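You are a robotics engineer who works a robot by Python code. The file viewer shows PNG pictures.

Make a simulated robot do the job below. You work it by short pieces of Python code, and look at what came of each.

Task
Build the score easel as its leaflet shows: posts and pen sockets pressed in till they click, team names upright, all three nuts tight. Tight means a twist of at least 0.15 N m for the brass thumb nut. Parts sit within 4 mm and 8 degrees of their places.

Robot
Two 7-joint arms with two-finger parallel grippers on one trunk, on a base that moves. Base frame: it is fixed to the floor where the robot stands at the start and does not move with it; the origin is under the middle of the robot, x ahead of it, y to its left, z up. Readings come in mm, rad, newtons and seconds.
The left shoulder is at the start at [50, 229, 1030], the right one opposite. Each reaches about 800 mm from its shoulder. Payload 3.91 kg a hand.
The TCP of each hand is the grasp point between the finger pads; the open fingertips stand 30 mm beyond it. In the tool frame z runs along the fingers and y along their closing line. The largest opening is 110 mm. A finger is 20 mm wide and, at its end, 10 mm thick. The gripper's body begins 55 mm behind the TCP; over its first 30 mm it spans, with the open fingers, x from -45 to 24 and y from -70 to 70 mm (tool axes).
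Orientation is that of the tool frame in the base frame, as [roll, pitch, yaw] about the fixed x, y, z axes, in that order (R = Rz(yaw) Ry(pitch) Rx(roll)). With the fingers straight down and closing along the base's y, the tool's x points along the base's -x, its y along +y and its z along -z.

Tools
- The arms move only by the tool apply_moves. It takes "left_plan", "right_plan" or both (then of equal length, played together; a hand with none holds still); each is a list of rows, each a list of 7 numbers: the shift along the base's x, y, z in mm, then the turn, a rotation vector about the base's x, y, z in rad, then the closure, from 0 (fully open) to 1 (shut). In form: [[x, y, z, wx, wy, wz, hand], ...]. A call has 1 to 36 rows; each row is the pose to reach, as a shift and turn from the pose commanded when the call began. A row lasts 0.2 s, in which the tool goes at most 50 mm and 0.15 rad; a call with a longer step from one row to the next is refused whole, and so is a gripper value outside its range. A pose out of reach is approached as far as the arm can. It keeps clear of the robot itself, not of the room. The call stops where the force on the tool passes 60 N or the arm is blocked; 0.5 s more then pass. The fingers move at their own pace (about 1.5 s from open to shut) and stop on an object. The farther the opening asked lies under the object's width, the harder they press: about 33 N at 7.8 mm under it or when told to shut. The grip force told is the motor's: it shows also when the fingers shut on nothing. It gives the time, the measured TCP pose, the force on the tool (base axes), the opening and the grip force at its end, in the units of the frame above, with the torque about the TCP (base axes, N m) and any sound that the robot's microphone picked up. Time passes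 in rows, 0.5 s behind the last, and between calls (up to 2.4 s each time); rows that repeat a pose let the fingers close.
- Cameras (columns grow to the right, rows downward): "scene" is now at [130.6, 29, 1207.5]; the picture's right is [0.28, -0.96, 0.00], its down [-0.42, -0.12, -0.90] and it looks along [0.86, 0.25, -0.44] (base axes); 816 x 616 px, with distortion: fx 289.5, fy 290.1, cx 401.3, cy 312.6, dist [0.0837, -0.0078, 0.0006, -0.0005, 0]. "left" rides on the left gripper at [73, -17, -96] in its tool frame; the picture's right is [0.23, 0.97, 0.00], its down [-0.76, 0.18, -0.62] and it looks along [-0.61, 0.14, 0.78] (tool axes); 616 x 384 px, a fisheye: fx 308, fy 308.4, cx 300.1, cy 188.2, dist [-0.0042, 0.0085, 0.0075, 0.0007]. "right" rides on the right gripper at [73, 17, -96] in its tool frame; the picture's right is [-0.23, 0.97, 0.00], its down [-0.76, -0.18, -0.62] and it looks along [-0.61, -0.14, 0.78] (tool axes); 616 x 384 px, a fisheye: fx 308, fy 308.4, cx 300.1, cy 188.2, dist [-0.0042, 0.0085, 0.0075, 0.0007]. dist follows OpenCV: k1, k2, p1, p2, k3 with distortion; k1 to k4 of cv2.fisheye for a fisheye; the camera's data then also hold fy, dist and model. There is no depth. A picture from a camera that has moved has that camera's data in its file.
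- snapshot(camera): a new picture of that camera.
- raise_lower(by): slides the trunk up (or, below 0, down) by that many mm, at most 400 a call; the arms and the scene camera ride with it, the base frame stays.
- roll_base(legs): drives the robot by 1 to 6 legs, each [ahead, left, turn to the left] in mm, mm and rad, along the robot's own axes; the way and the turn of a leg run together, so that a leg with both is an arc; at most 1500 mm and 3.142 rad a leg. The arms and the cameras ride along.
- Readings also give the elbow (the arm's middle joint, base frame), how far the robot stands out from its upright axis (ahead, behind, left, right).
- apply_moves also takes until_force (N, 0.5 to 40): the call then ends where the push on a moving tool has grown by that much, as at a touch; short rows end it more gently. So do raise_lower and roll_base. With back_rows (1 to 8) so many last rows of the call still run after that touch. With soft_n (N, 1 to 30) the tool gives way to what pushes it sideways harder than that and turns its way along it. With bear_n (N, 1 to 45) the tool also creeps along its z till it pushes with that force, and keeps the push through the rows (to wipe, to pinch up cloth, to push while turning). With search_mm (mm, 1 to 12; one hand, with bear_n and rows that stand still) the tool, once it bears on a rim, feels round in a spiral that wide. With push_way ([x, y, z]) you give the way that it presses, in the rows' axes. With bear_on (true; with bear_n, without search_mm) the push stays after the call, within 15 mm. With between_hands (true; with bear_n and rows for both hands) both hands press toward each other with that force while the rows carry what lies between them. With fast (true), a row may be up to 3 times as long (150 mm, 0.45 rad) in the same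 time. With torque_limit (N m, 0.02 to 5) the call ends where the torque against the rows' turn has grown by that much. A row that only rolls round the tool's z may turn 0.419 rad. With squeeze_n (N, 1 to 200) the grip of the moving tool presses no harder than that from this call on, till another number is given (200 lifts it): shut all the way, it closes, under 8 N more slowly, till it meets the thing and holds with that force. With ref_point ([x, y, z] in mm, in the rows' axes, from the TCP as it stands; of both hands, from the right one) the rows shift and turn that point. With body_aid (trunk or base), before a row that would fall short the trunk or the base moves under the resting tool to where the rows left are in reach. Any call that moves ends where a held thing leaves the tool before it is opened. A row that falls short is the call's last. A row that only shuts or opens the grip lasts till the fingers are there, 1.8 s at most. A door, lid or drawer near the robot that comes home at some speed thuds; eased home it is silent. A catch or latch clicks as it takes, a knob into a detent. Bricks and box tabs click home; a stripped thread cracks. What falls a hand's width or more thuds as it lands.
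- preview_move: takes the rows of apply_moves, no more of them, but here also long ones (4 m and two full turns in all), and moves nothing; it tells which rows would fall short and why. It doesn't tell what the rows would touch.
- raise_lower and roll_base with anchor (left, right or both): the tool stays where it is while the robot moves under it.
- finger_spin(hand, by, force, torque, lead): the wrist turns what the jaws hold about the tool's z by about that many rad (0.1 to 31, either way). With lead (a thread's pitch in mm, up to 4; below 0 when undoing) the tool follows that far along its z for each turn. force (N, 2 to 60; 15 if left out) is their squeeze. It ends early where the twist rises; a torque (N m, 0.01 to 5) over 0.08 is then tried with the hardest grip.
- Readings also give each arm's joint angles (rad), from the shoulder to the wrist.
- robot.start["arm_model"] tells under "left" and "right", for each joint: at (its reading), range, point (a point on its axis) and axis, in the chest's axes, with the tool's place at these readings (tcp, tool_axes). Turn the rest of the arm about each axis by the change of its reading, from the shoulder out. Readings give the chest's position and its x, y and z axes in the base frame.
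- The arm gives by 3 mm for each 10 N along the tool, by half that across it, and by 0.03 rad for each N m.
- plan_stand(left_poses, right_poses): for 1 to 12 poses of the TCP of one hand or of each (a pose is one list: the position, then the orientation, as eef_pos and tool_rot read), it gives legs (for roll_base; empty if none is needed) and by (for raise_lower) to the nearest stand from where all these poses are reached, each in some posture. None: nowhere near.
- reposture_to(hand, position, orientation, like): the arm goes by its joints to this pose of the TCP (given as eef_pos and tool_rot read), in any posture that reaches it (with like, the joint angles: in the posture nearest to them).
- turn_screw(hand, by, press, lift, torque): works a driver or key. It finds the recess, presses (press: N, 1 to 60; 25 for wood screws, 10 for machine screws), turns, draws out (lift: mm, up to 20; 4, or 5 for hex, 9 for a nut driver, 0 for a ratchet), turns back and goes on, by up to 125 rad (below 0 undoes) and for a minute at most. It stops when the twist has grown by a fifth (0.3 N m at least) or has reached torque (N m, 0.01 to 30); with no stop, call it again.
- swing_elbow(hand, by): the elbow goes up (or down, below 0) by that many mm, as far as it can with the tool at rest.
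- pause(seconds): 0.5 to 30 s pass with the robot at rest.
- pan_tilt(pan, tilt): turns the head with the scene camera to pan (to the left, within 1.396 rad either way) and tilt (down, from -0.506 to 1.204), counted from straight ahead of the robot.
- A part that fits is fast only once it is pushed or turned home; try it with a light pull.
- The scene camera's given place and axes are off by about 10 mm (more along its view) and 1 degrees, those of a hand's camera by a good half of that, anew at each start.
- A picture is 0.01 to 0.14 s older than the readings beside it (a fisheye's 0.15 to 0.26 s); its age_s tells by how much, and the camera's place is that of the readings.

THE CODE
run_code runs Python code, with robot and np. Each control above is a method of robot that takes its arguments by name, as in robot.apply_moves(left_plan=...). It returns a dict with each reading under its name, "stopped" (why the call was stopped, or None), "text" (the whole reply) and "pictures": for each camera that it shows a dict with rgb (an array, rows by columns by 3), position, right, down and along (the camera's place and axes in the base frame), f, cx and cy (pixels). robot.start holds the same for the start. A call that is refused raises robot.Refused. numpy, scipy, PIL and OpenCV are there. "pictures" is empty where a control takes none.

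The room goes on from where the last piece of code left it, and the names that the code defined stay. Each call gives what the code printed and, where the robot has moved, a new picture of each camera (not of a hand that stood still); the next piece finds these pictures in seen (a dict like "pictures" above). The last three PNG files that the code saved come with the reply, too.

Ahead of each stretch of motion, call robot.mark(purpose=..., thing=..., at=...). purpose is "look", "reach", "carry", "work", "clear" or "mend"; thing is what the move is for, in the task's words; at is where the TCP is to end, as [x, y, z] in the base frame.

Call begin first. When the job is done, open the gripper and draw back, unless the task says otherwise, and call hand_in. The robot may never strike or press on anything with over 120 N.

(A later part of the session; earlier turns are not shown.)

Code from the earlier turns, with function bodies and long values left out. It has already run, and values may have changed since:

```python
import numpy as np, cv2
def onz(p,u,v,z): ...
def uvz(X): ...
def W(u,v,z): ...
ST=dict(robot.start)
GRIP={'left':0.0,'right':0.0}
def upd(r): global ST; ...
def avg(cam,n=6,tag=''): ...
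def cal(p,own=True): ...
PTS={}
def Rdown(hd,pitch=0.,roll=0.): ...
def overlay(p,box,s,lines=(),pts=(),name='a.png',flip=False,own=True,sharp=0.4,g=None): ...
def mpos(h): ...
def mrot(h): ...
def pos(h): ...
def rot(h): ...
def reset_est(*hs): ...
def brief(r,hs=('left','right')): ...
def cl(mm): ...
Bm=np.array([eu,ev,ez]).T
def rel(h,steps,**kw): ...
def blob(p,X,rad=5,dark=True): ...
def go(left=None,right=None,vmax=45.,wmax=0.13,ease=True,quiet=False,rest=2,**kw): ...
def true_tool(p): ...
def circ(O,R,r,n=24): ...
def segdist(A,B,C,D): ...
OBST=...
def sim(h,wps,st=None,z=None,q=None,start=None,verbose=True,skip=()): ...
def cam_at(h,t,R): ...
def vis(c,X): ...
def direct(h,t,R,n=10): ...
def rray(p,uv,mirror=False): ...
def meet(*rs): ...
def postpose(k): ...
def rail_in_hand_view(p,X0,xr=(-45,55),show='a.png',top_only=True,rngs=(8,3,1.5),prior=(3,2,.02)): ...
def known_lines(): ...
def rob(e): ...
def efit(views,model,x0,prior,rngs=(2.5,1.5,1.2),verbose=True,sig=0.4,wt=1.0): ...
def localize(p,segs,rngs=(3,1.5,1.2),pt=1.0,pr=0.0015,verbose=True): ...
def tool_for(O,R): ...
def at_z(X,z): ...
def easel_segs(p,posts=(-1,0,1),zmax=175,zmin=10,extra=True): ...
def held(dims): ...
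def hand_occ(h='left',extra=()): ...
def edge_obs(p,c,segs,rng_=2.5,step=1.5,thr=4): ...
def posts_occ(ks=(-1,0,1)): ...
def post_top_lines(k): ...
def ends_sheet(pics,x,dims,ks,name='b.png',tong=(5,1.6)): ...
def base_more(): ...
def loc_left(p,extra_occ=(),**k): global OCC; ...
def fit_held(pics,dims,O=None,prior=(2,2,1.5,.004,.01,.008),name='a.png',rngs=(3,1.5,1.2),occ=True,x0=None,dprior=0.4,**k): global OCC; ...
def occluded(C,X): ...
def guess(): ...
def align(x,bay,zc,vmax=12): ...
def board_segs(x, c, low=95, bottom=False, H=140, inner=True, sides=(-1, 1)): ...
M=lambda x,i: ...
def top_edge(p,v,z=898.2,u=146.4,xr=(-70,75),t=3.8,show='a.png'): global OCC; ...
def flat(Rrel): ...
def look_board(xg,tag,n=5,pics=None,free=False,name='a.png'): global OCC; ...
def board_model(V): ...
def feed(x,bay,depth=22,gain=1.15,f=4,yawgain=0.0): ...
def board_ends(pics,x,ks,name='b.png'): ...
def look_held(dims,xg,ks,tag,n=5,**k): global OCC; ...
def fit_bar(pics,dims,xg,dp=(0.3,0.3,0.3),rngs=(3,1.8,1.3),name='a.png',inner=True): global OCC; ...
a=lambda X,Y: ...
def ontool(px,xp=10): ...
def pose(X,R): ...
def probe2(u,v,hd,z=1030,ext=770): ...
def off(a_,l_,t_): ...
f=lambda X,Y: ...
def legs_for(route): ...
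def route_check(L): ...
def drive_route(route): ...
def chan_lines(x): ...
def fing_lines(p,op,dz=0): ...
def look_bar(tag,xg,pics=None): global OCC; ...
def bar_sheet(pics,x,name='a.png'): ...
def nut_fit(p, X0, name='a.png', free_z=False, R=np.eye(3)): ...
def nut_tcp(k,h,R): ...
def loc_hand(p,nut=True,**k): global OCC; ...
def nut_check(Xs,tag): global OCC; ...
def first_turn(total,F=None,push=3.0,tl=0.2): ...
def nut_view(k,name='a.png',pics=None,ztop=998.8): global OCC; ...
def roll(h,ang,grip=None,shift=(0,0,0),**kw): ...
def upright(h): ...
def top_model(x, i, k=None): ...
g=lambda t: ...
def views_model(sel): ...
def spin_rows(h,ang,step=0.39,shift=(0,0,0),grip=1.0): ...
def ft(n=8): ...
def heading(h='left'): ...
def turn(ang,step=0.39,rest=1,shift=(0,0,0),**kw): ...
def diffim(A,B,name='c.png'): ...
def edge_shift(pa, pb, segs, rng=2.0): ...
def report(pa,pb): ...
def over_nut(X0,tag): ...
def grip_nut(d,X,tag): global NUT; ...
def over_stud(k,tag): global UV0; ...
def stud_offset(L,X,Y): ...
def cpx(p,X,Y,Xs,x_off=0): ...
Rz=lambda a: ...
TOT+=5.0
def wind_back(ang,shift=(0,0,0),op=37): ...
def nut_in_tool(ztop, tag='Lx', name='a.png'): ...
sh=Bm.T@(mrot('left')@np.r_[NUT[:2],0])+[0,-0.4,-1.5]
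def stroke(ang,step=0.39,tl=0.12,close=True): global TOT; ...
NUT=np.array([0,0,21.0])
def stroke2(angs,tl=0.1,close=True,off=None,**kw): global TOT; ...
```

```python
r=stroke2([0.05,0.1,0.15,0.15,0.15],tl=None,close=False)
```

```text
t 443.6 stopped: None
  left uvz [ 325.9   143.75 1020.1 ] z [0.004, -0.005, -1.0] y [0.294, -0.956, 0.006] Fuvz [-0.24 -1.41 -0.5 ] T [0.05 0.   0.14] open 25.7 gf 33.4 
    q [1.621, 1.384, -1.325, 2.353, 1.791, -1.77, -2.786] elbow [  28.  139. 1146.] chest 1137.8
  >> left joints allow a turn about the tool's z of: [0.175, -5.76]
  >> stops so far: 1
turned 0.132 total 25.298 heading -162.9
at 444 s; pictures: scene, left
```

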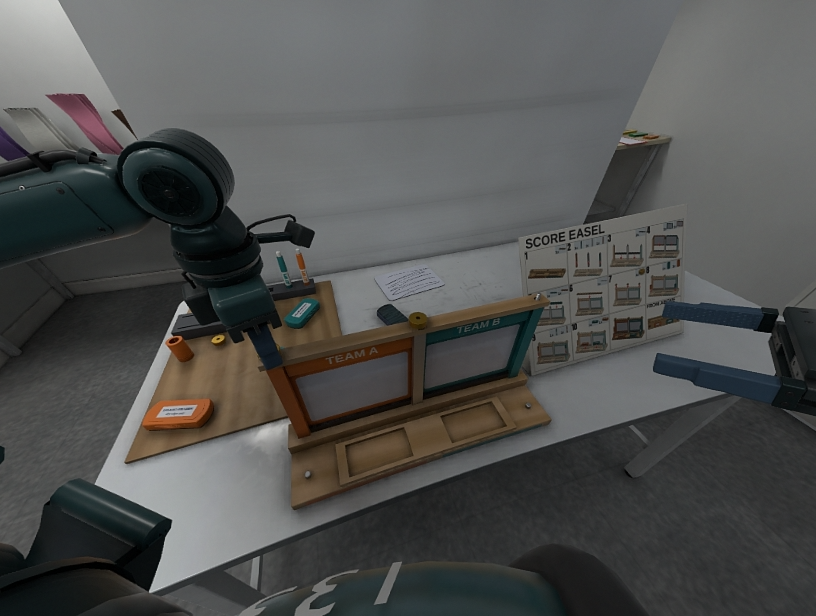

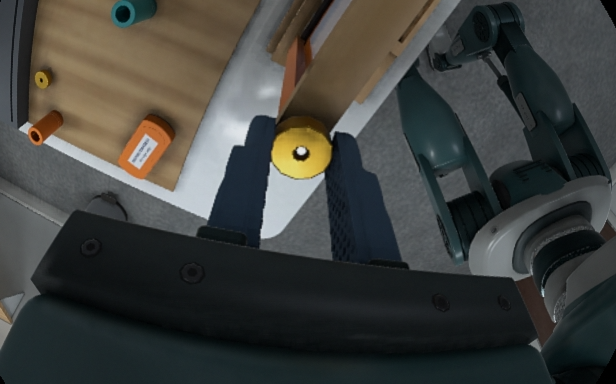

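```python
r=stroke2([0.06,0.12,0.165,0.165,0.165],tl=None,close=False)
```

```text
t 444.7 stopped: None
  left uvz [ 325.8   143.72 1020.1 ] z [0.005, -0.003, -1.0] y [0.138, -0.99, 0.004] Fuvz [ 0.57 -0.98  3.  ] T [-0.01 -0.03  0.34] open 25.7 gf 32.5 
    q [1.611, 1.388, -1.314, 2.354, 1.791, -1.77, -2.948] elbow [  32.  141. 1146.] chest 1137.8
  >> left joints allow a turn about the tool's z of: [0.0, -5.934]
  >> stops so far: 1
turned 0.160 total 25.458 heading -172.0
at 445 s; pictures: scene, left
```

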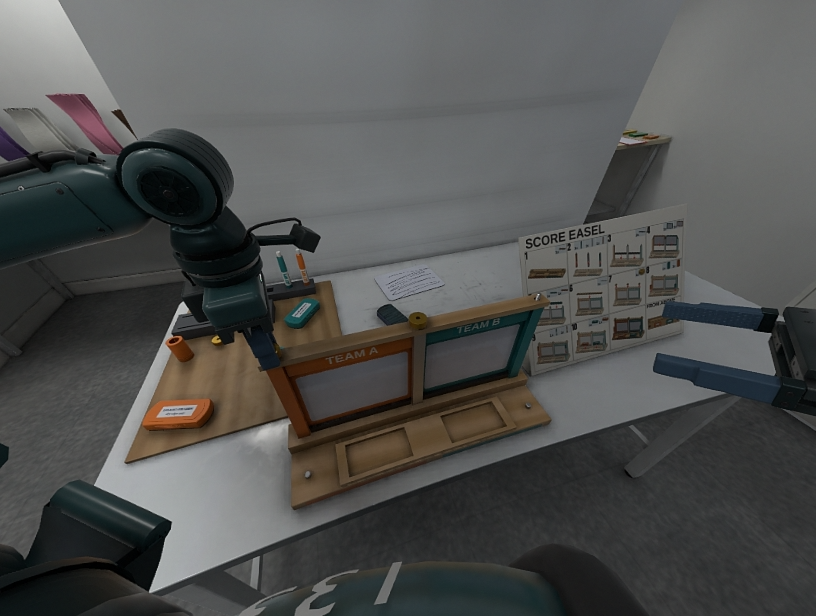

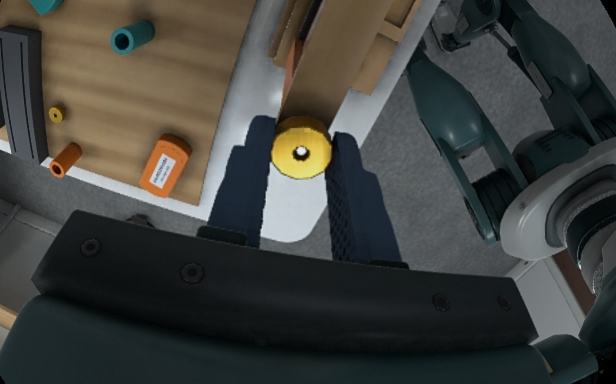

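```python
OBST['nutL']=(W(326,143,990),W(326,143,992),14)
p0=pos('left'); robot.mark(purpose='clear',thing='brass thumb nut',at=[float(a) for a in at_z(p0,1055)])
rel('left',[((0,0,0),None,cl(44))],quiet=True)
NM=W(534.3,144.6,0)
wps=[(at_z(p0,1052),Rdown(-140)),(W(430,143,1060),Rdown(-50)),(at_z(NM,1058),Rdown(30)),(at_z(NM,1034),Rdown(45.3))]
sim('left',wps)
robot.mark(purpose='reach',thing='brass thumb nut',at=[float(a) for a in at_z(NM,1020)])
r=go(left=wps,wmax=0.148,ease=False)
xn=nut_in_tool(998.9)
```

```text
at [ 326.  144. 1052.] q [ 1.69  1.35 -1.28  2.31  1.88 -1.85 -2.37] elbow [  38.  146. 1154.] err 0.000
  at [ 430.  143. 1060.] q [ 1.77  0.97 -1.4   2.11  1.84 -1.79 -0.62] elbow [ 143.  196. 1179.] err 0.000
  at [ 534.  145. 1058.] q [ 1.83  0.64 -1.54  1.82  1.82 -1.7   0.79] elbow [ 242.  203. 1205.] err 0.000
  at [ 534.  145. 1034.] q [ 1.81  0.65 -1.58  1.84  1.79 -1.64  1.06] elbow [ 241.  205. 1198.] err 0.000
  margin (np.float64(0.15), 7) maxerr 0.000 {}
t 451.1 stopped: None
  left uvz [ 534.74  144.42 1034.5 ] z [0.002, 0.003, -1.0] y [-0.706, 0.708, 0.001] Fuvz [ 0.29  0.08 -0.6 ] T [ 0.02 -0.04 -0.01] open 43.8 gf 0.1 
    q [1.815, 0.646, -1.592, 1.843, 1.791, -1.639, 1.052] elbow [ 242.  205. 1196.] chest 1136.3
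  >> left joints allow a turn about the tool's z of: [4.014, -1.92]
  >> stops so far: 1
nut in tool [-0.15 -0.14 34.89 13.79]
at 451 s; pictures: scene, left, a.png
```

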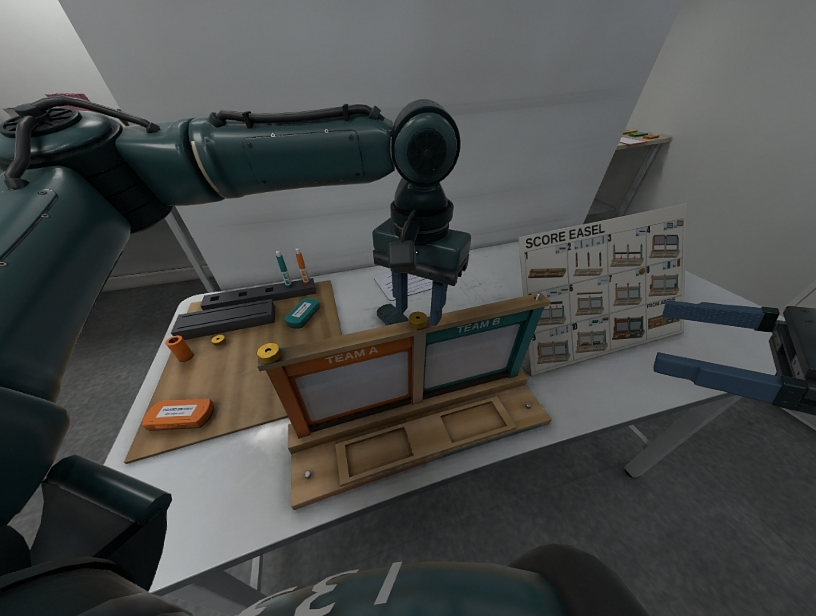

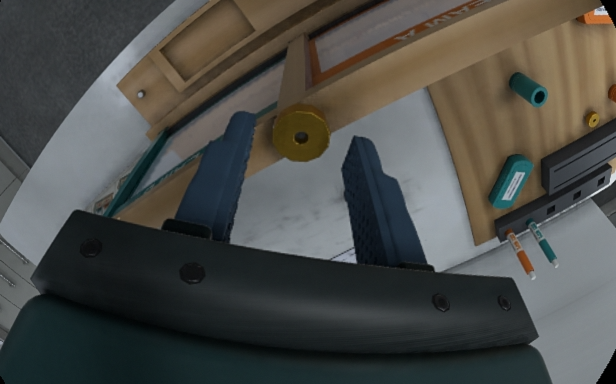

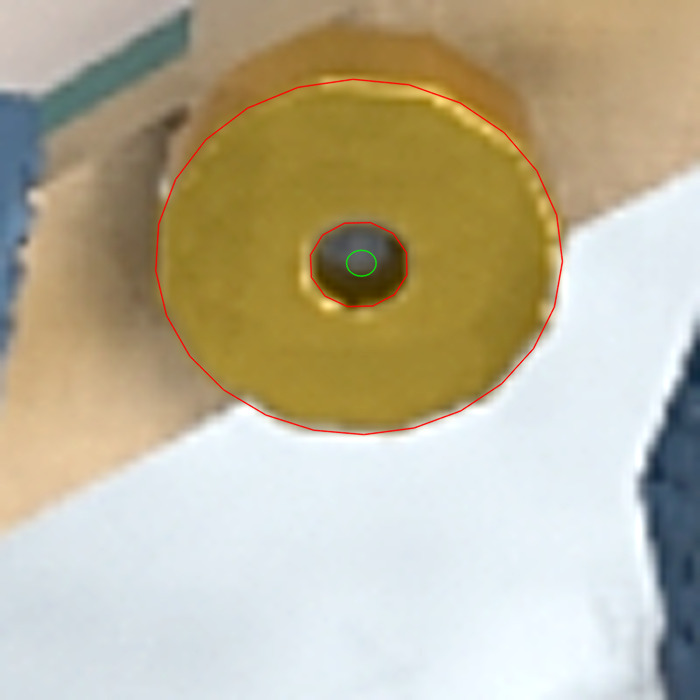

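```python
rel('left',[((0.1,0,-z),) for z in (5,10,13,14)],until_force=3,quiet=True)
robot.mark(purpose='work',thing='brass thumb nut',at=[float(a) for a in pos('left')])
TOT=0; r=stroke2([0.2,0.4,0.6,0.75,0.87,0.97,1.05,1.05,1.05],tl=None)
```

```text
t 455.0 stopped: None
  left uvz [ 533.76  143.44 1020.3 ] z [0.002, -0.004, -1.0] y [0.265, 0.964, -0.004] Fuvz [ 2.7  -0.42 -0.3 ] T [0.02 0.01 0.04] open 26.0 gf 32.9 
    q [1.761, 0.654, -1.56, 1.855, 1.752, -1.644, 0.007] elbow [ 242.  206. 1184.] chest 1134.5
  >> left joints allow a turn about the tool's z of: [2.967, -2.967]
  >> stops so far: 1
turned 1.050 total 1.050 heading -15.3
at 455 s; pictures: scene, left
```

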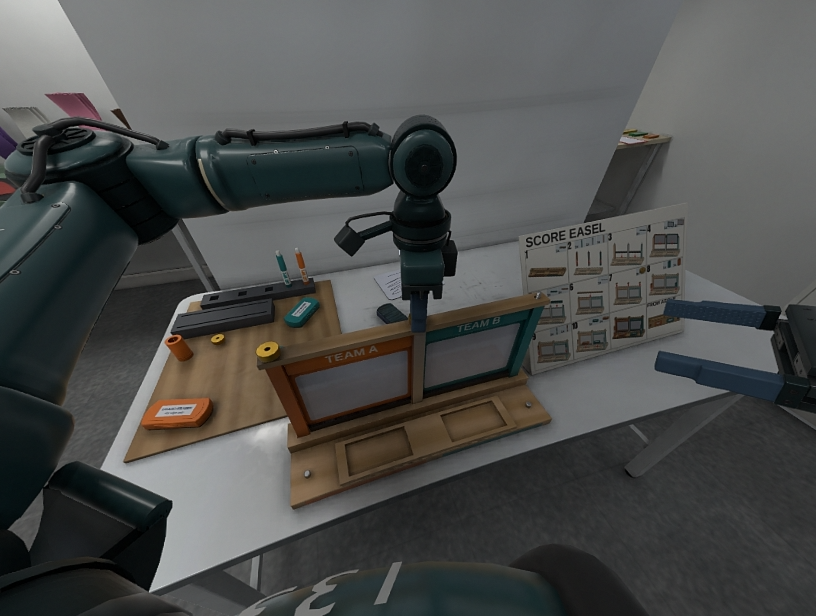

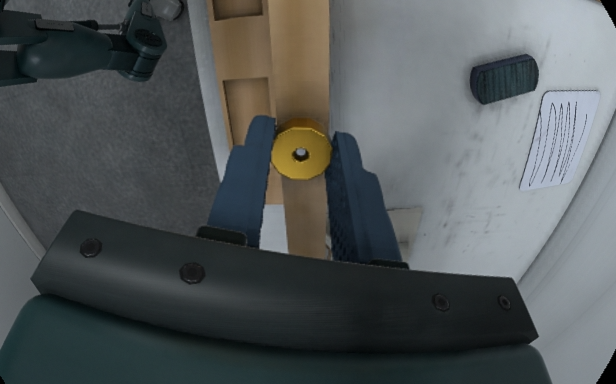

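```python
r=rel('left',[((0.6,0,-0.03),(0,0,-a_)) for a_ in (0.05,0.1,0.15,0.2,0.2,0.2)])
```

```text
t 456.4 stopped: None
  left uvz [ 534.18  144.58 1020.4 ] z [0.002, -0.001, -1.0] y [0.454, 0.891, -0.001] Fuvz [-4.06 -2.23  0.4 ] T [ 0.06 -0.07  0.04] open 25.9 gf 32.9 
    q [1.747, 0.649, -1.545, 1.85, 1.745, -1.66, -0.194] elbow [ 243.  209. 1179.] chest 1134.6
  >> left joints allow a turn about the tool's z of: [2.793, -3.142]
  >> heard: pop
  >> stops so far: 1
at 456 s; pictures: scene, left
```

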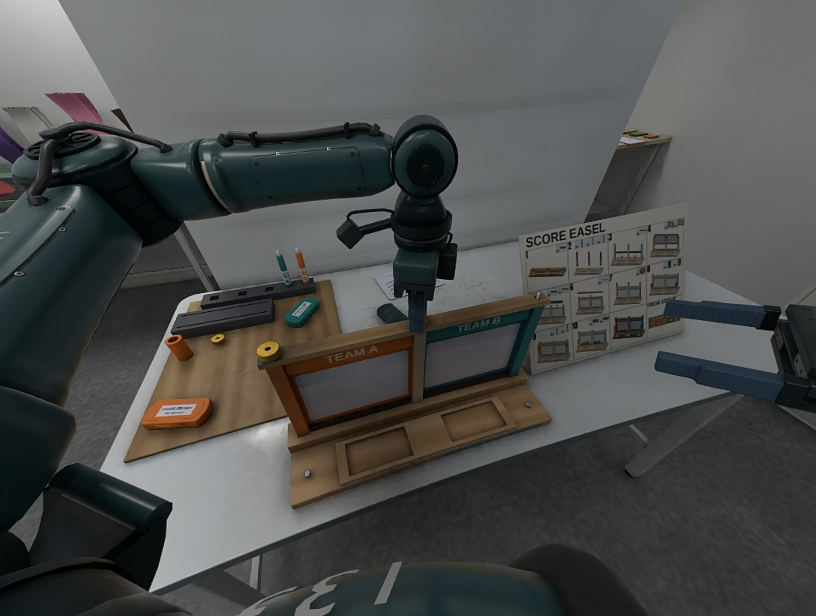

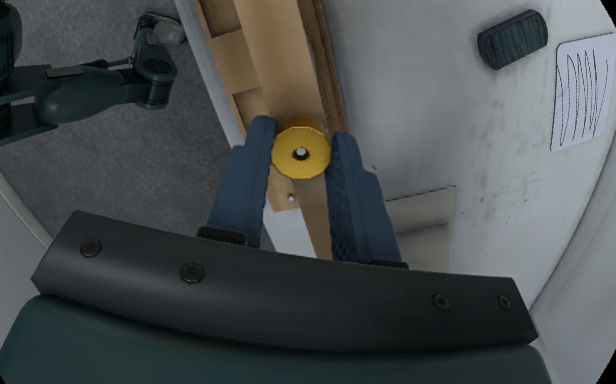

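```python
r=rel('left',[((-0.4,-0.3,-0.03),(0,0,-a_)) for a_ in (0.05,0.1,0.15,0.15,0.15)])
```

```text
t 457.5 stopped: None
  left uvz [ 534.14  144.36 1020.4 ] z [0.001, -0.002, -1.0] y [0.573, 0.82, -0.002] Fuvz [ 1.6  -1.33 -0.4 ] T [-0.03  0.01  0.17] open 25.9 gf 32.8 
    q [1.737, 0.651, -1.532, 1.854, 1.74, -1.665, -0.332] elbow [ 243.  209. 1177.] chest 1134.6
  >> left joints allow a turn about the tool's z of: [2.618, -3.316]
  >> stops so far: 1
at 458 s; pictures: scene, left
```

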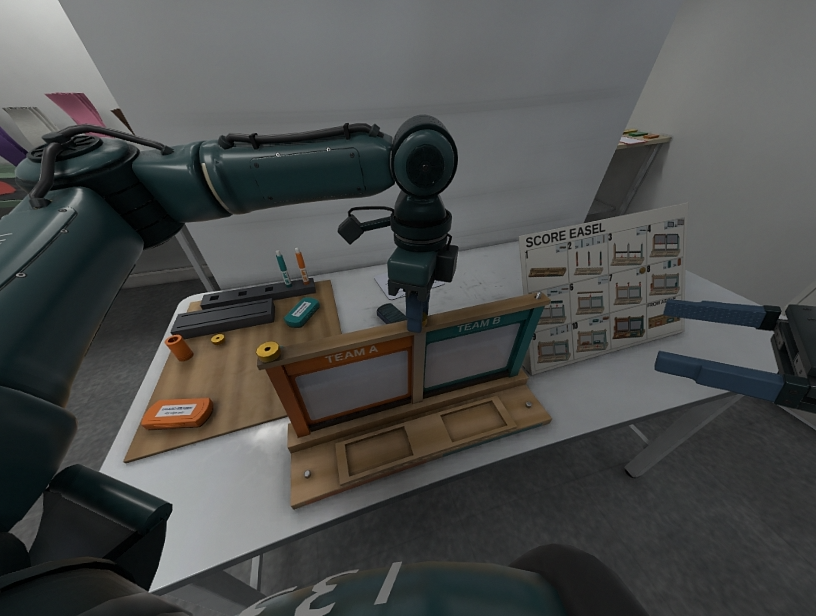

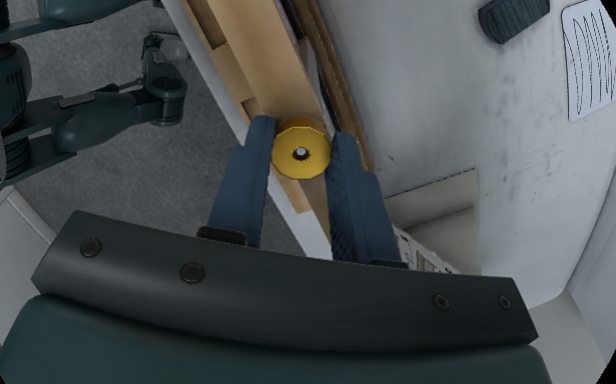

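```python
r=rel('left',[((0,0,0),(0,0,-a_)) for a_ in (0.035,0.07,0.07,0.07)]); HM=np.degrees(heading()); print(HM)
p0=pos('left'); nB=uvz(PTS['nutB']); print(nB)
Rn=Rdown(125)
wps=[(at_z(p0,1055),Rdown(-25)),(W(330,300,1045),Rdown(50)),(W(nB[0]+10,nB[1]-15,910),Rn),(W(nB[0],nB[1],822),Rn),(W(nB[0],nB[1],790),Rn),(W(nB[0],nB[1],900),Rn),(W(330,330,1050),Rn),(W(742,144.5,1070),Rn),(W(742,144.5,1024),Rn)]
q=sim('left',wps)
q=sim('left',[(W(742,144.5,1024),Rdown(h_)) for h_ in(60,0,-60,-120,-160)],q=q,start=wps[-1])
```

```text
t 458.4 stopped: None
  left uvz [ 534.06  144.65 1020.4 ] z [0.001, -0.005, -1.0] y [0.627, 0.779, -0.003] Fuvz [-0.45 -2.19  0.3 ] T [-0.04 -0.04  0.22] open 25.9 gf 33.5 
    q [1.731, 0.651, -1.525, 1.85, 1.738, -1.67, -0.401] elbow [ 242.  209. 1175.] chest 1134.6
  >> left joints allow a turn about the tool's z of: [2.618, -3.491]
  >> stops so far: 1
-38.83528770437329
[134.75 461.16 771.18]
  at [ 534.  144. 1055.] q [ 1.8   0.64 -1.5   1.82  1.8  -1.72 -0.17] elbow [ 244.  205. 1195.] err 0.001
  at [ 330.  300. 1045.] q [ 1.84  1.23 -1.59  1.74  1.7  -1.79  0.46] elbow [  70.  165. 1167.] err 0.000
  at [145. 446. 910.] q [ 1.59  1.28 -1.73  1.01  1.65 -1.45  0.97] elbow [  58.  160. 1133.] err 0.000
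  at [135. 461. 822.] q [ 1.36  1.15 -1.76  0.76  1.79 -1.25  0.83] elbow [  92.  177. 1101.] err 0.000
  at [135. 461. 790.] q [ 1.28  1.09 -1.75  0.67  1.84 -1.19  0.79] elbow [ 105.  181. 1085.] err 0.000
  at [135. 461. 900.] q [ 1.56  1.22 -1.75  0.87  1.69 -1.43  0.88] elbow [  73.  170. 1130.] err 0.000
  at [ 330.  330. 1050.] q [ 1.87  1.18 -1.63  1.6   1.69 -1.78  1.68] elbow [  83.  172. 1174.] err 0.000
  at [ 742.  144. 1070.] q [ 1.83 -0.11 -1.6   0.75  1.79 -1.72  2.12] elbow [ 448.  107. 1212.] err 0.000
  at [ 742.  144. 1024.] q [ 1.76 -0.08 -1.63  0.83  1.76 -1.64  2.16] elbow [ 443.  118. 1190.] err 0.000
  margin (np.float64(0.22), 6) maxerr 0.001 {'body': (24, 'osock', [135.0, 461.0, 790.0])}
  at [ 742.  144. 1024.] q [ 1.74 -0.08 -1.6   0.83  1.72 -1.65  1.03] elbow [ 444.  119. 1186.] err 0.000
  at [ 742.  144. 1024.] q [ 1.73 -0.08 -1.57  0.83  1.69 -1.67 -0.02] elbow [ 444.  119. 1183.] err 0.000
  at [ 742.  144. 1024.] q [ 1.72 -0.08 -1.55  0.83  1.67 -1.68 -1.07] elbow [ 444.  119. 1180.] err 0.000
  at [ 742.  144. 1024.] q [ 1.71 -0.08 -1.53  0.83  1.65 -1.69 -2.11] elbow [ 445.  119. 1178.] err 0.000
  at [ 742.  144. 1024.] q [ 1.7  -0.08 -1.52  0.83  1.64 -1.69 -2.81] elbow [ 445.  119. 1177.] err 0.000
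  margin (np.float64(0.19), 7) maxerr 0.000 {}
at 458 s; pictures: scene, left
```

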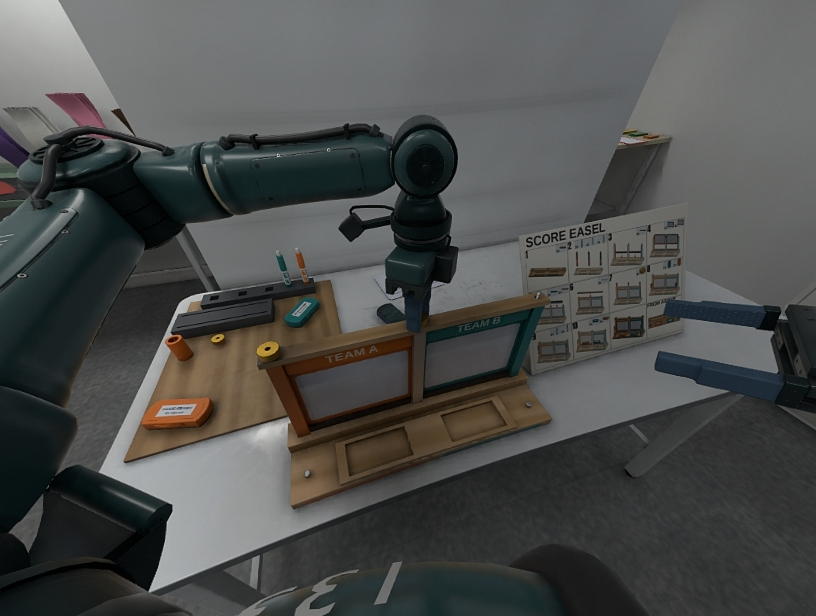

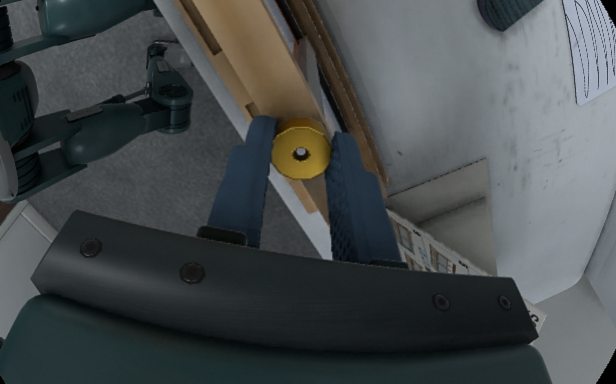

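```python
robot.mark(purpose='clear',thing='brass thumb nut',at=[float(a) for a in at_z(p0,1055)])
rel('left',[((0,0,0),None,cl(44))],quiet=True)
go(left=wps[:1],rest=0,quiet=True)
robot.mark(purpose='reach',thing='brass thumb nut',at=[float(a) for a in W(nB[0],nB[1],790)])
r=go(left=wps[1:4],wmax=0.148)
d,X,L=over_nut(PTS['nutB'],'L70')
```

```text
t 464.8 stopped: None
  left uvz [134.91 460.51 824.8 ] z [0.001, -0.004, -1.0] y [-0.823, -0.568, 0.002] Fuvz [-0.24  0.14 -0.8 ] T [0.01 0.02 0.  ] open 43.9 gf 0.1 
    q [1.323, 1.148, -1.684, 0.757, 1.756, -1.269, 0.826] elbow [  90.  174. 1100.] chest 1139.2
  >> left joints allow a turn about the tool's z of: [3.84, -2.094]
  >> stops so far: 1
[134.52 461.4  824.35] [132.28 463.04 770.5 ] [ -2.23   1.64 -53.85] in tool [-2.8   0.81 53.85]
at 465 s; pictures: scene, left, a.png
```

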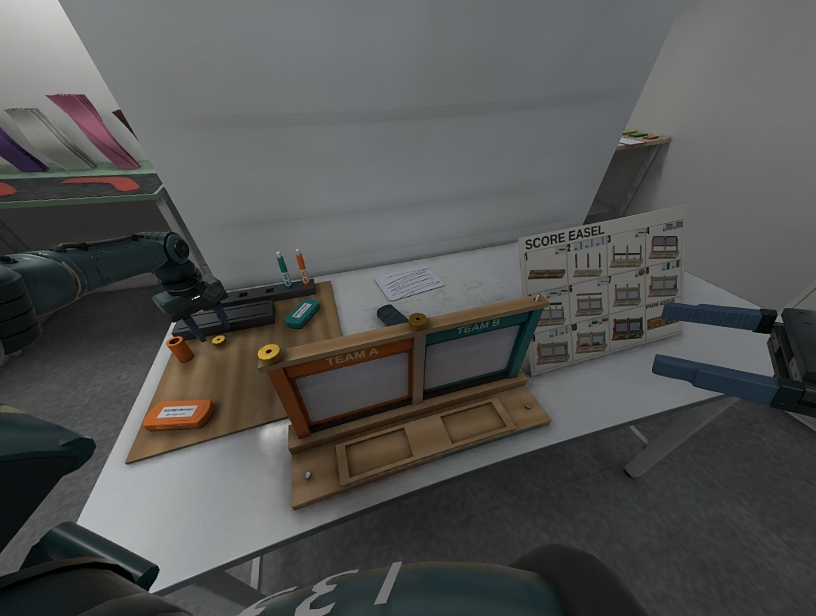

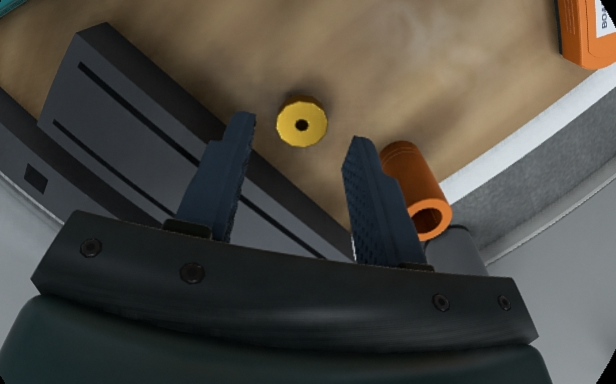

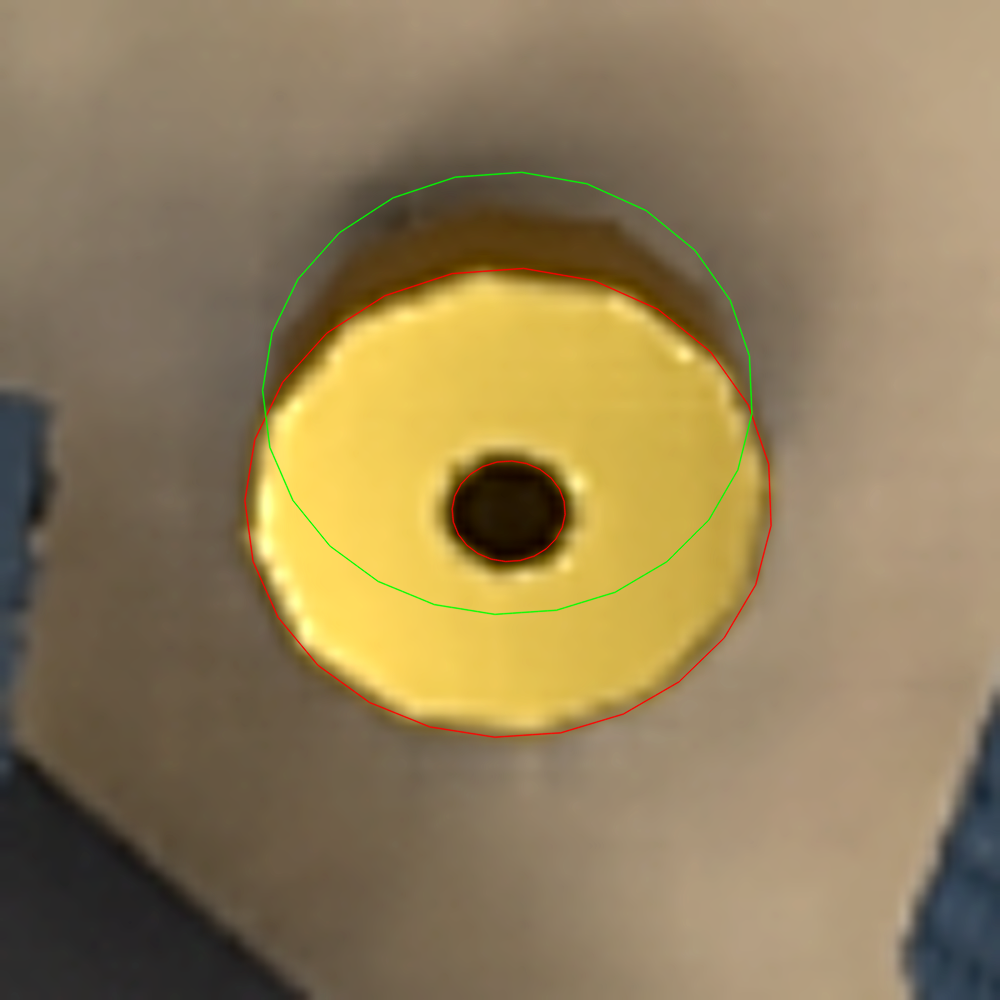

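```python
r=rel('left',[((d[0],d[1],-z),) for z in (7,15,23,29,32,33.5,33.5)],until_force=3,quiet=True); print(r['stopped'])
r=rel('left',[((0,0,0),None,1.0)]*2)
assert 24<r['left_opening']<29
NUT=nut_in_tool(770.5,'L71','b.png')[:3]
Rn=Rdown(147); p0=pos('left'); tp=nut_tcp(1,38,Rn)
wps=[(at_z(p0,900),Rdown(125)),(W(330,330,1052),Rdown(132)),(tp,Rn)]; sim('left',wps)
robot.mark(purpose='carry',thing='brass thumb nut',at=[float(a) for a in nut_tcp(1,-8,Rn)])
r=go(left=wps)
L72=over_stud(1,'L72')
```

```text
None
t 467.7 stopped: None
  left uvz [132.23 462.79 789.2 ] z [0.001, -0.002, -1.0] y [-0.819, -0.574, 0.001] Fuvz [ 0.15 -0.17 -0.5 ] T [ 0.    0.   -0.01] open 26.8 gf 32.6 
    q [1.285, 1.082, -1.784, 0.641, 1.876, -1.192, 0.764] elbow [ 105.  182. 1085.] chest 1135.6
  >> left joints allow a turn about the tool's z of: [3.665, -2.269]
  >> stops so far: 1
nut in tool [ 0.75  0.04 18.65 13.48]
  at [132. 463. 900.] q [ 1.58  1.22 -1.79  0.85  1.71 -1.42  0.87] elbow [  75.  170. 1133.] err 0.000
  at [ 330.  330. 1052.] q [ 1.9   1.18 -1.67  1.6   1.71 -1.77  1.8 ] elbow [  83.  171. 1179.] err 0.000
  at [ 741.  145. 1067.] q [ 1.84 -0.1  -1.64  0.77  1.83 -1.69  2.51] elbow [ 446.  108. 1215.] err 0.000
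  margin (np.float64(0.23), 6) maxerr 0.000 {'body': (43, 'osock', [132.0, 463.0, 812.0])}
t 472.5 stopped: None
  left uvz [ 743.55  142.91 1067.4 ] z [-0.002, 0.002, -1.0] y [-0.544, -0.839, -0.001] Fuvz [ 1.07  1.01 -0.3 ] T [-0.04 -0.    0.01] open 26.8 gf 33.2 
    q [1.824, -0.108, -1.611, 0.761, 1.792, -1.709, 2.512] elbow [ 446.  109. 1214.] chest 1137.7
  >> left joints allow a turn about the tool's z of: [5.411, -0.524]
  >> stops so far: 1
loc L72 242 med 0.14 [ 1.78 -1.21  0.31] [0.03 0.   0.03]
at 473 s; pictures: scene, left, b.png, a.png
```

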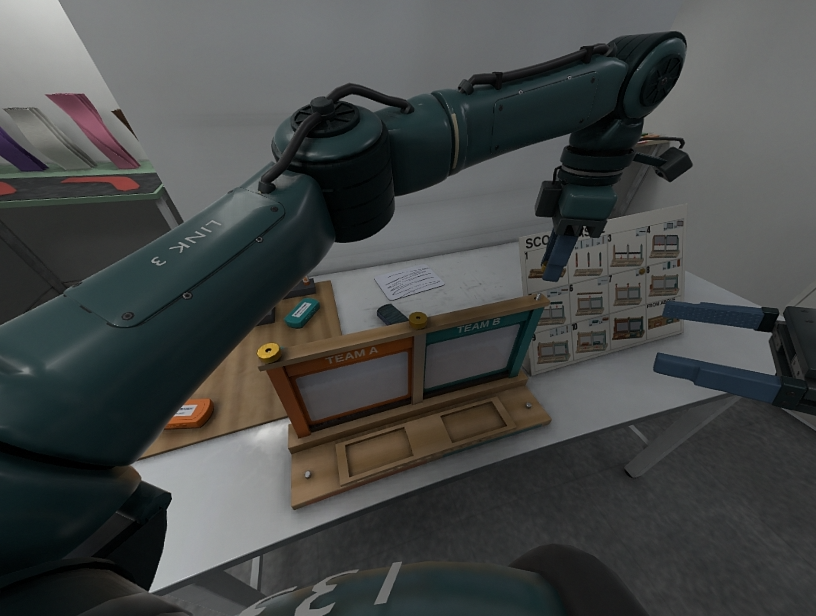

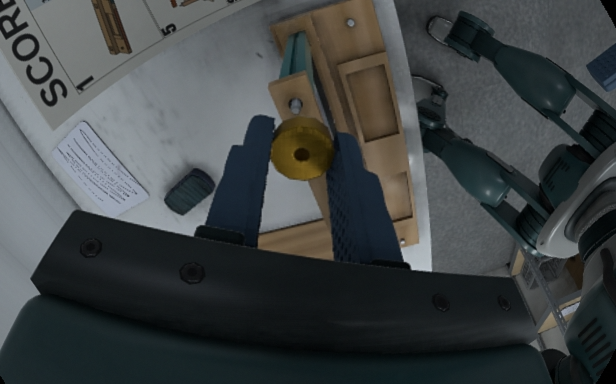

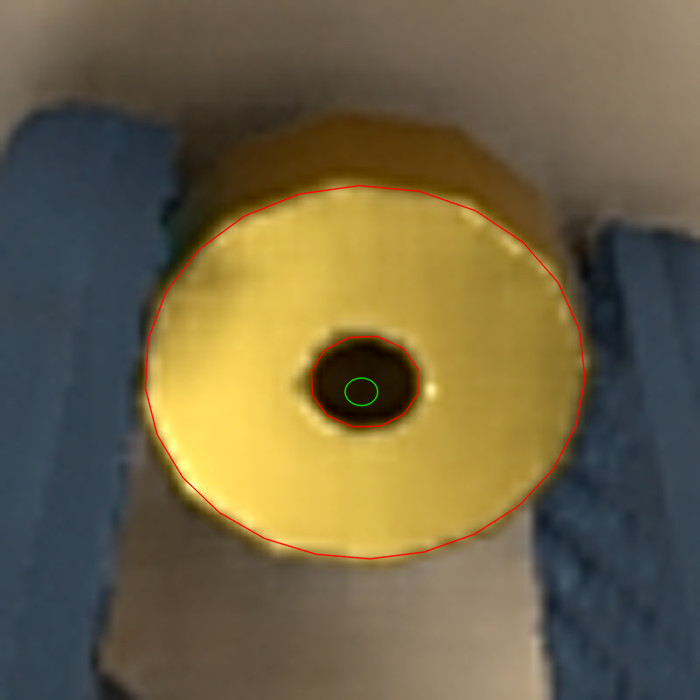

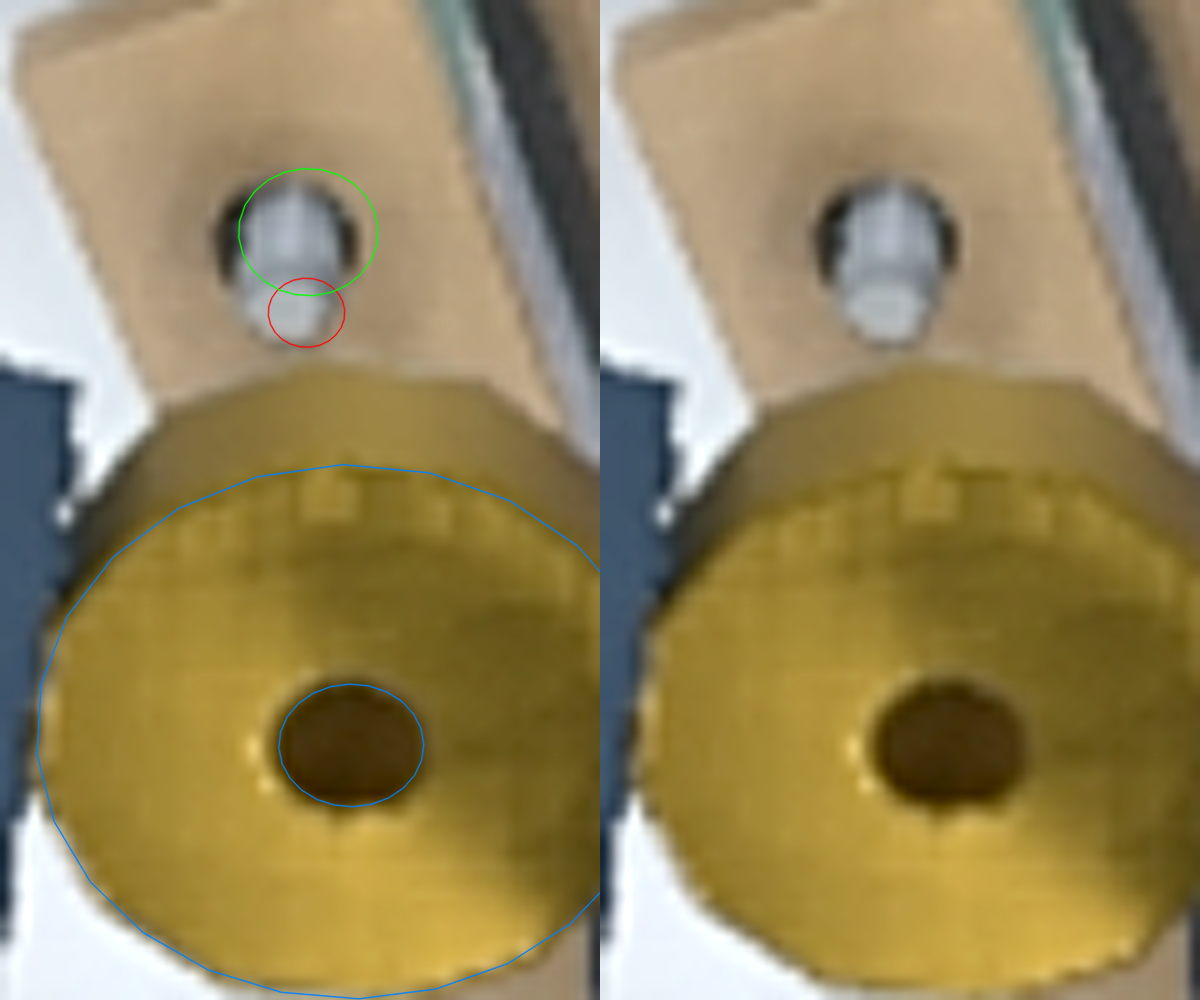

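```python
XsR,d=stud_offset(L72,285,314)
h=-d[2]-3.5
r=rel('left',[((d[0],d[1],-z),) for z in (8,18,h-6,h-1.5,h,h,h)])
d2,L73=nut_check(XsR,'73')
```

```text
[742.07 145.68 996.  ] [ 743.67  141.26 1032.63] [ -1.61   4.43 -36.63]
t 474.0 stopped: None
  left uvz [ 740.14  147.9  1032.3 ] z [-0.003, 0.003, -1.0] y [-0.544, -0.839, -0.001] Fuvz [0.7 0.5 0.7] T [0.02 0.01 0.01] open 26.8 gf 33.0 
    q [1.763, -0.07, -1.625, 0.829, 1.756, -1.653, 2.534] elbow [ 444.  119. 1195.] chest 1137.7
  >> left joints allow a turn about the tool's z of: [5.411, -0.524]
  >> stops so far: 1
loc L73 240 med 0.14 [ 0.66 -1.66 -0.96] [ 0.02 -0.05  0.07]
stud - nut bottom [ 2.34 -1.52 -0.95]
at 474 s; pictures: scene, left, a.png
```

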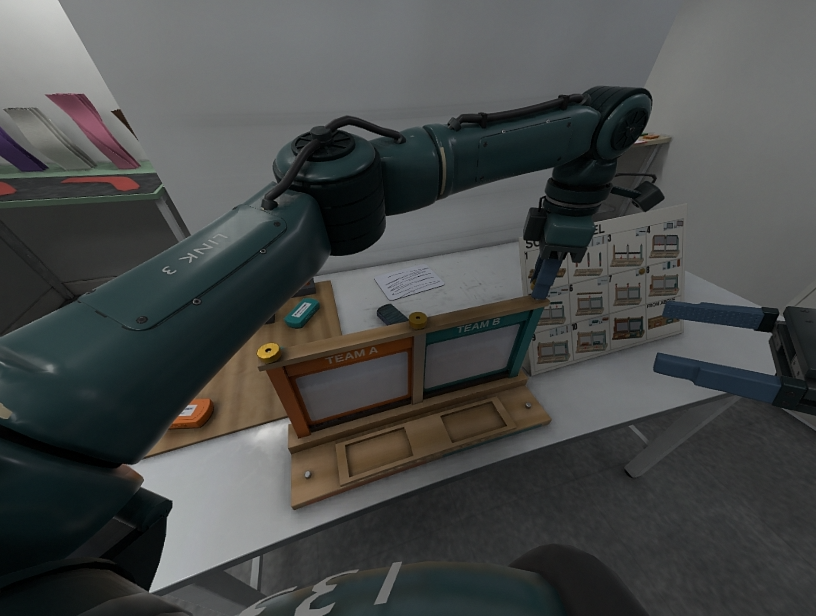

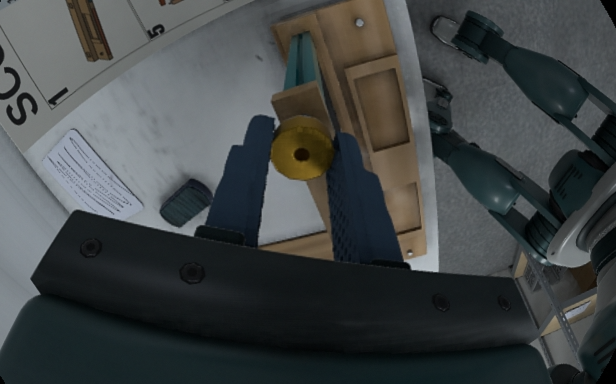

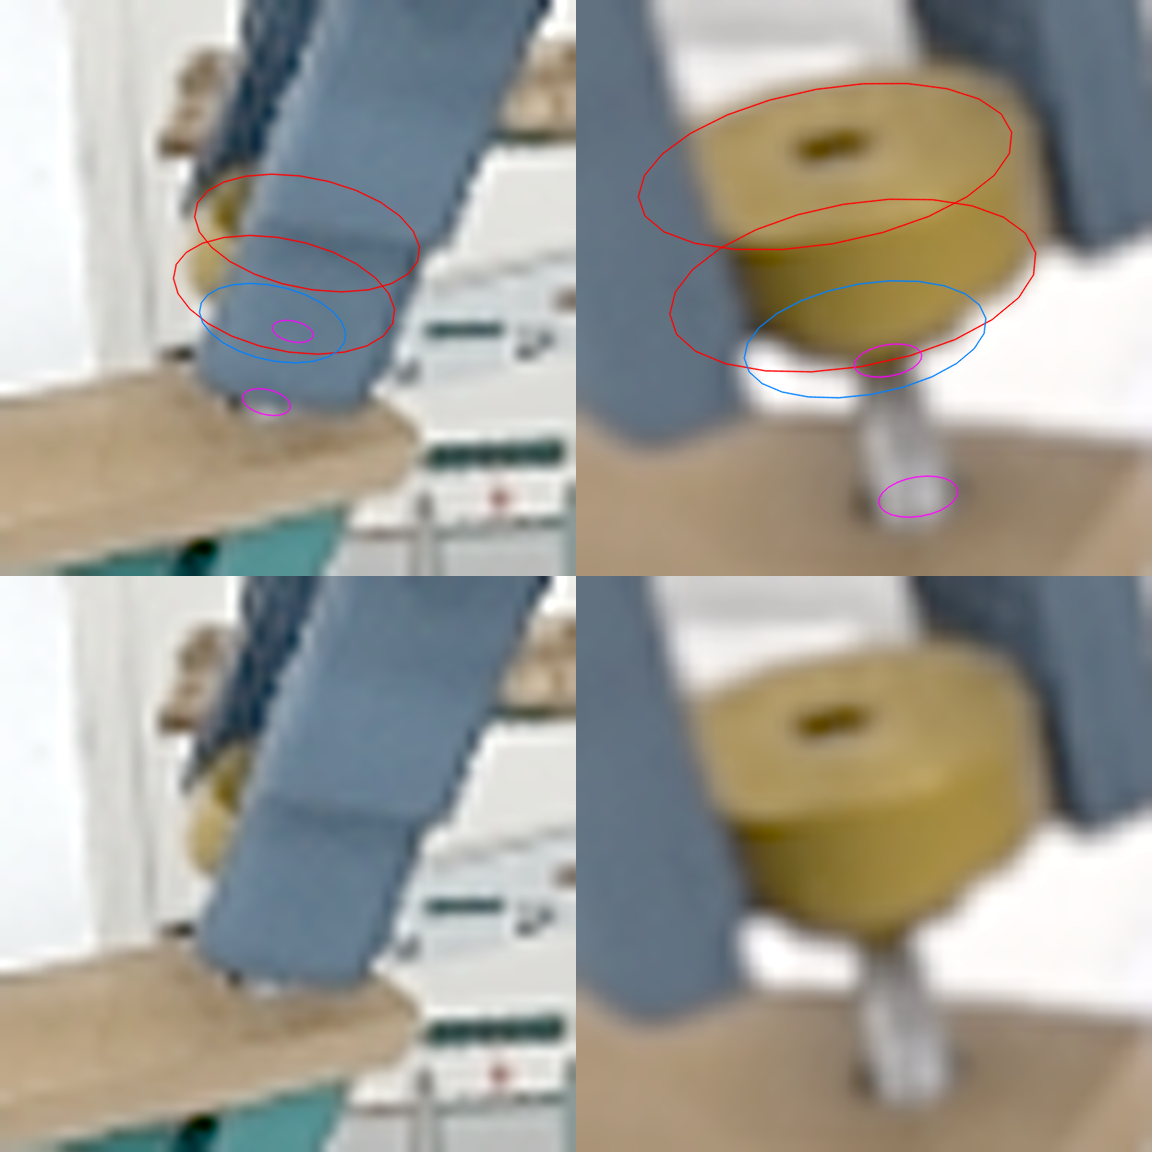

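```python
z0=mpos('left')[2]
r=rel('left',[((1.1,-1.05,-z),) for z in (0,0.8,2,3.2,4.5,6,7.5,9,10,11,12,13,14)],until_force=4)
print('down',z0-mpos('left')[2]); d2,L74=nut_check(XsR,'74')
```

```text
t 477.0 stopped: stopped in row 12 (left hand): the force on the tool changed by as much as was asked; the commanded pose now lies on the row's line, as far along as the tool got
  left uvz [ 739.74  147.07 1021.7 ] z [-0.003, 0.0, -1.0] y [-0.545, -0.839, 0.002] Fuvz [-0.15 -2.53  0.9 ] T [-0.03 -0.07 -0.01] open 26.8 gf 32.9 
    q [1.744, -0.072, -1.627, 0.833, 1.745, -1.639, 2.538] elbow [ 442.  117. 1185.] chest 1137.7
  >> left joints allow a turn about the tool's z of: [5.411, -0.524]
  >> stops so far: 1
  >> stopped in row 12 (left hand): the force on the tool changed by as much as was asked; the commanded pose now lies on the row's line, as far along as the tool got
down 10.599999999999909
loc L74 240 med 0.13 [ 2.37 -1.45  0.82] [ 0.01 -0.03  0.09]
stud - nut bottom [0.96 0.28 9.03]
at 477 s; pictures: scene, left, a.png
```

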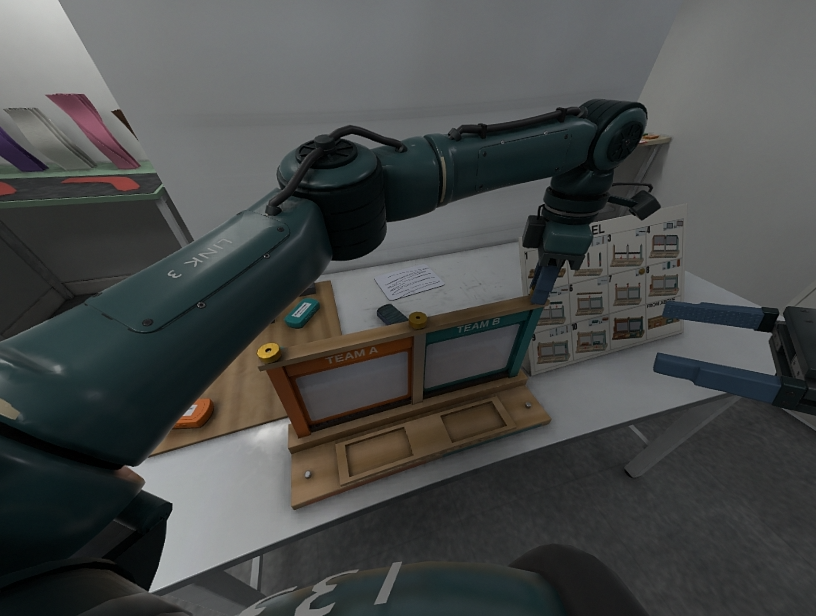

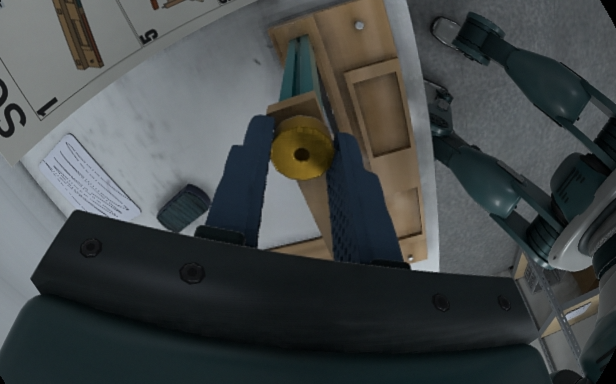

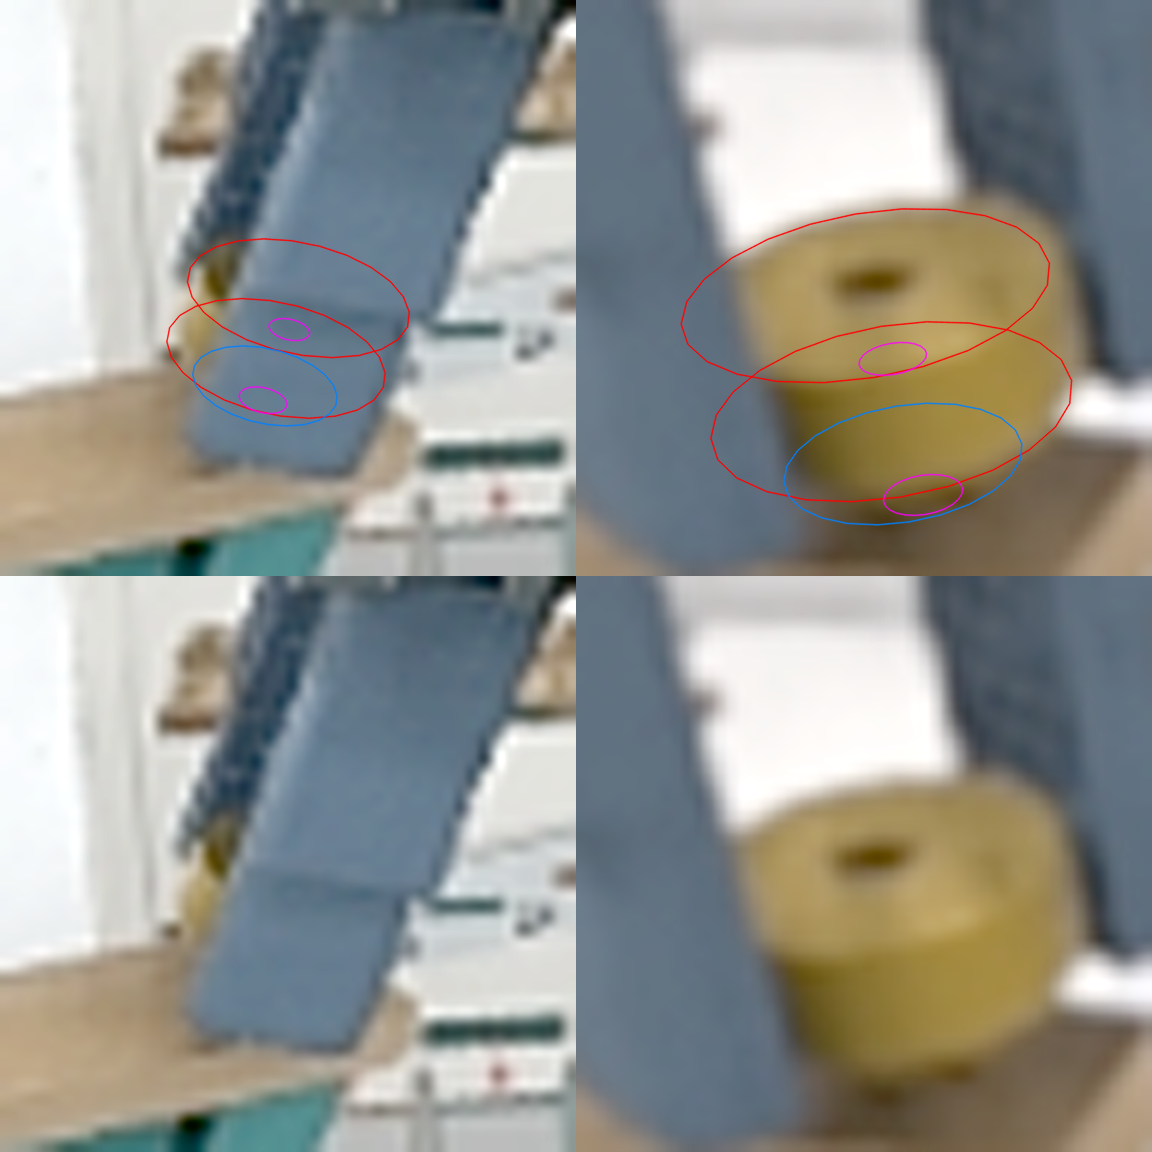

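```python
import inspect
print(NUT, uvz(pos('left')), uvz(mpos('left')))
```

```text
[ 0.75  0.04 18.65] [ 739.74  147.07 1021.7 ] [ 739.74  147.07 1021.7 ]
at 477 s; pictures: none, as the robot has not moved
```

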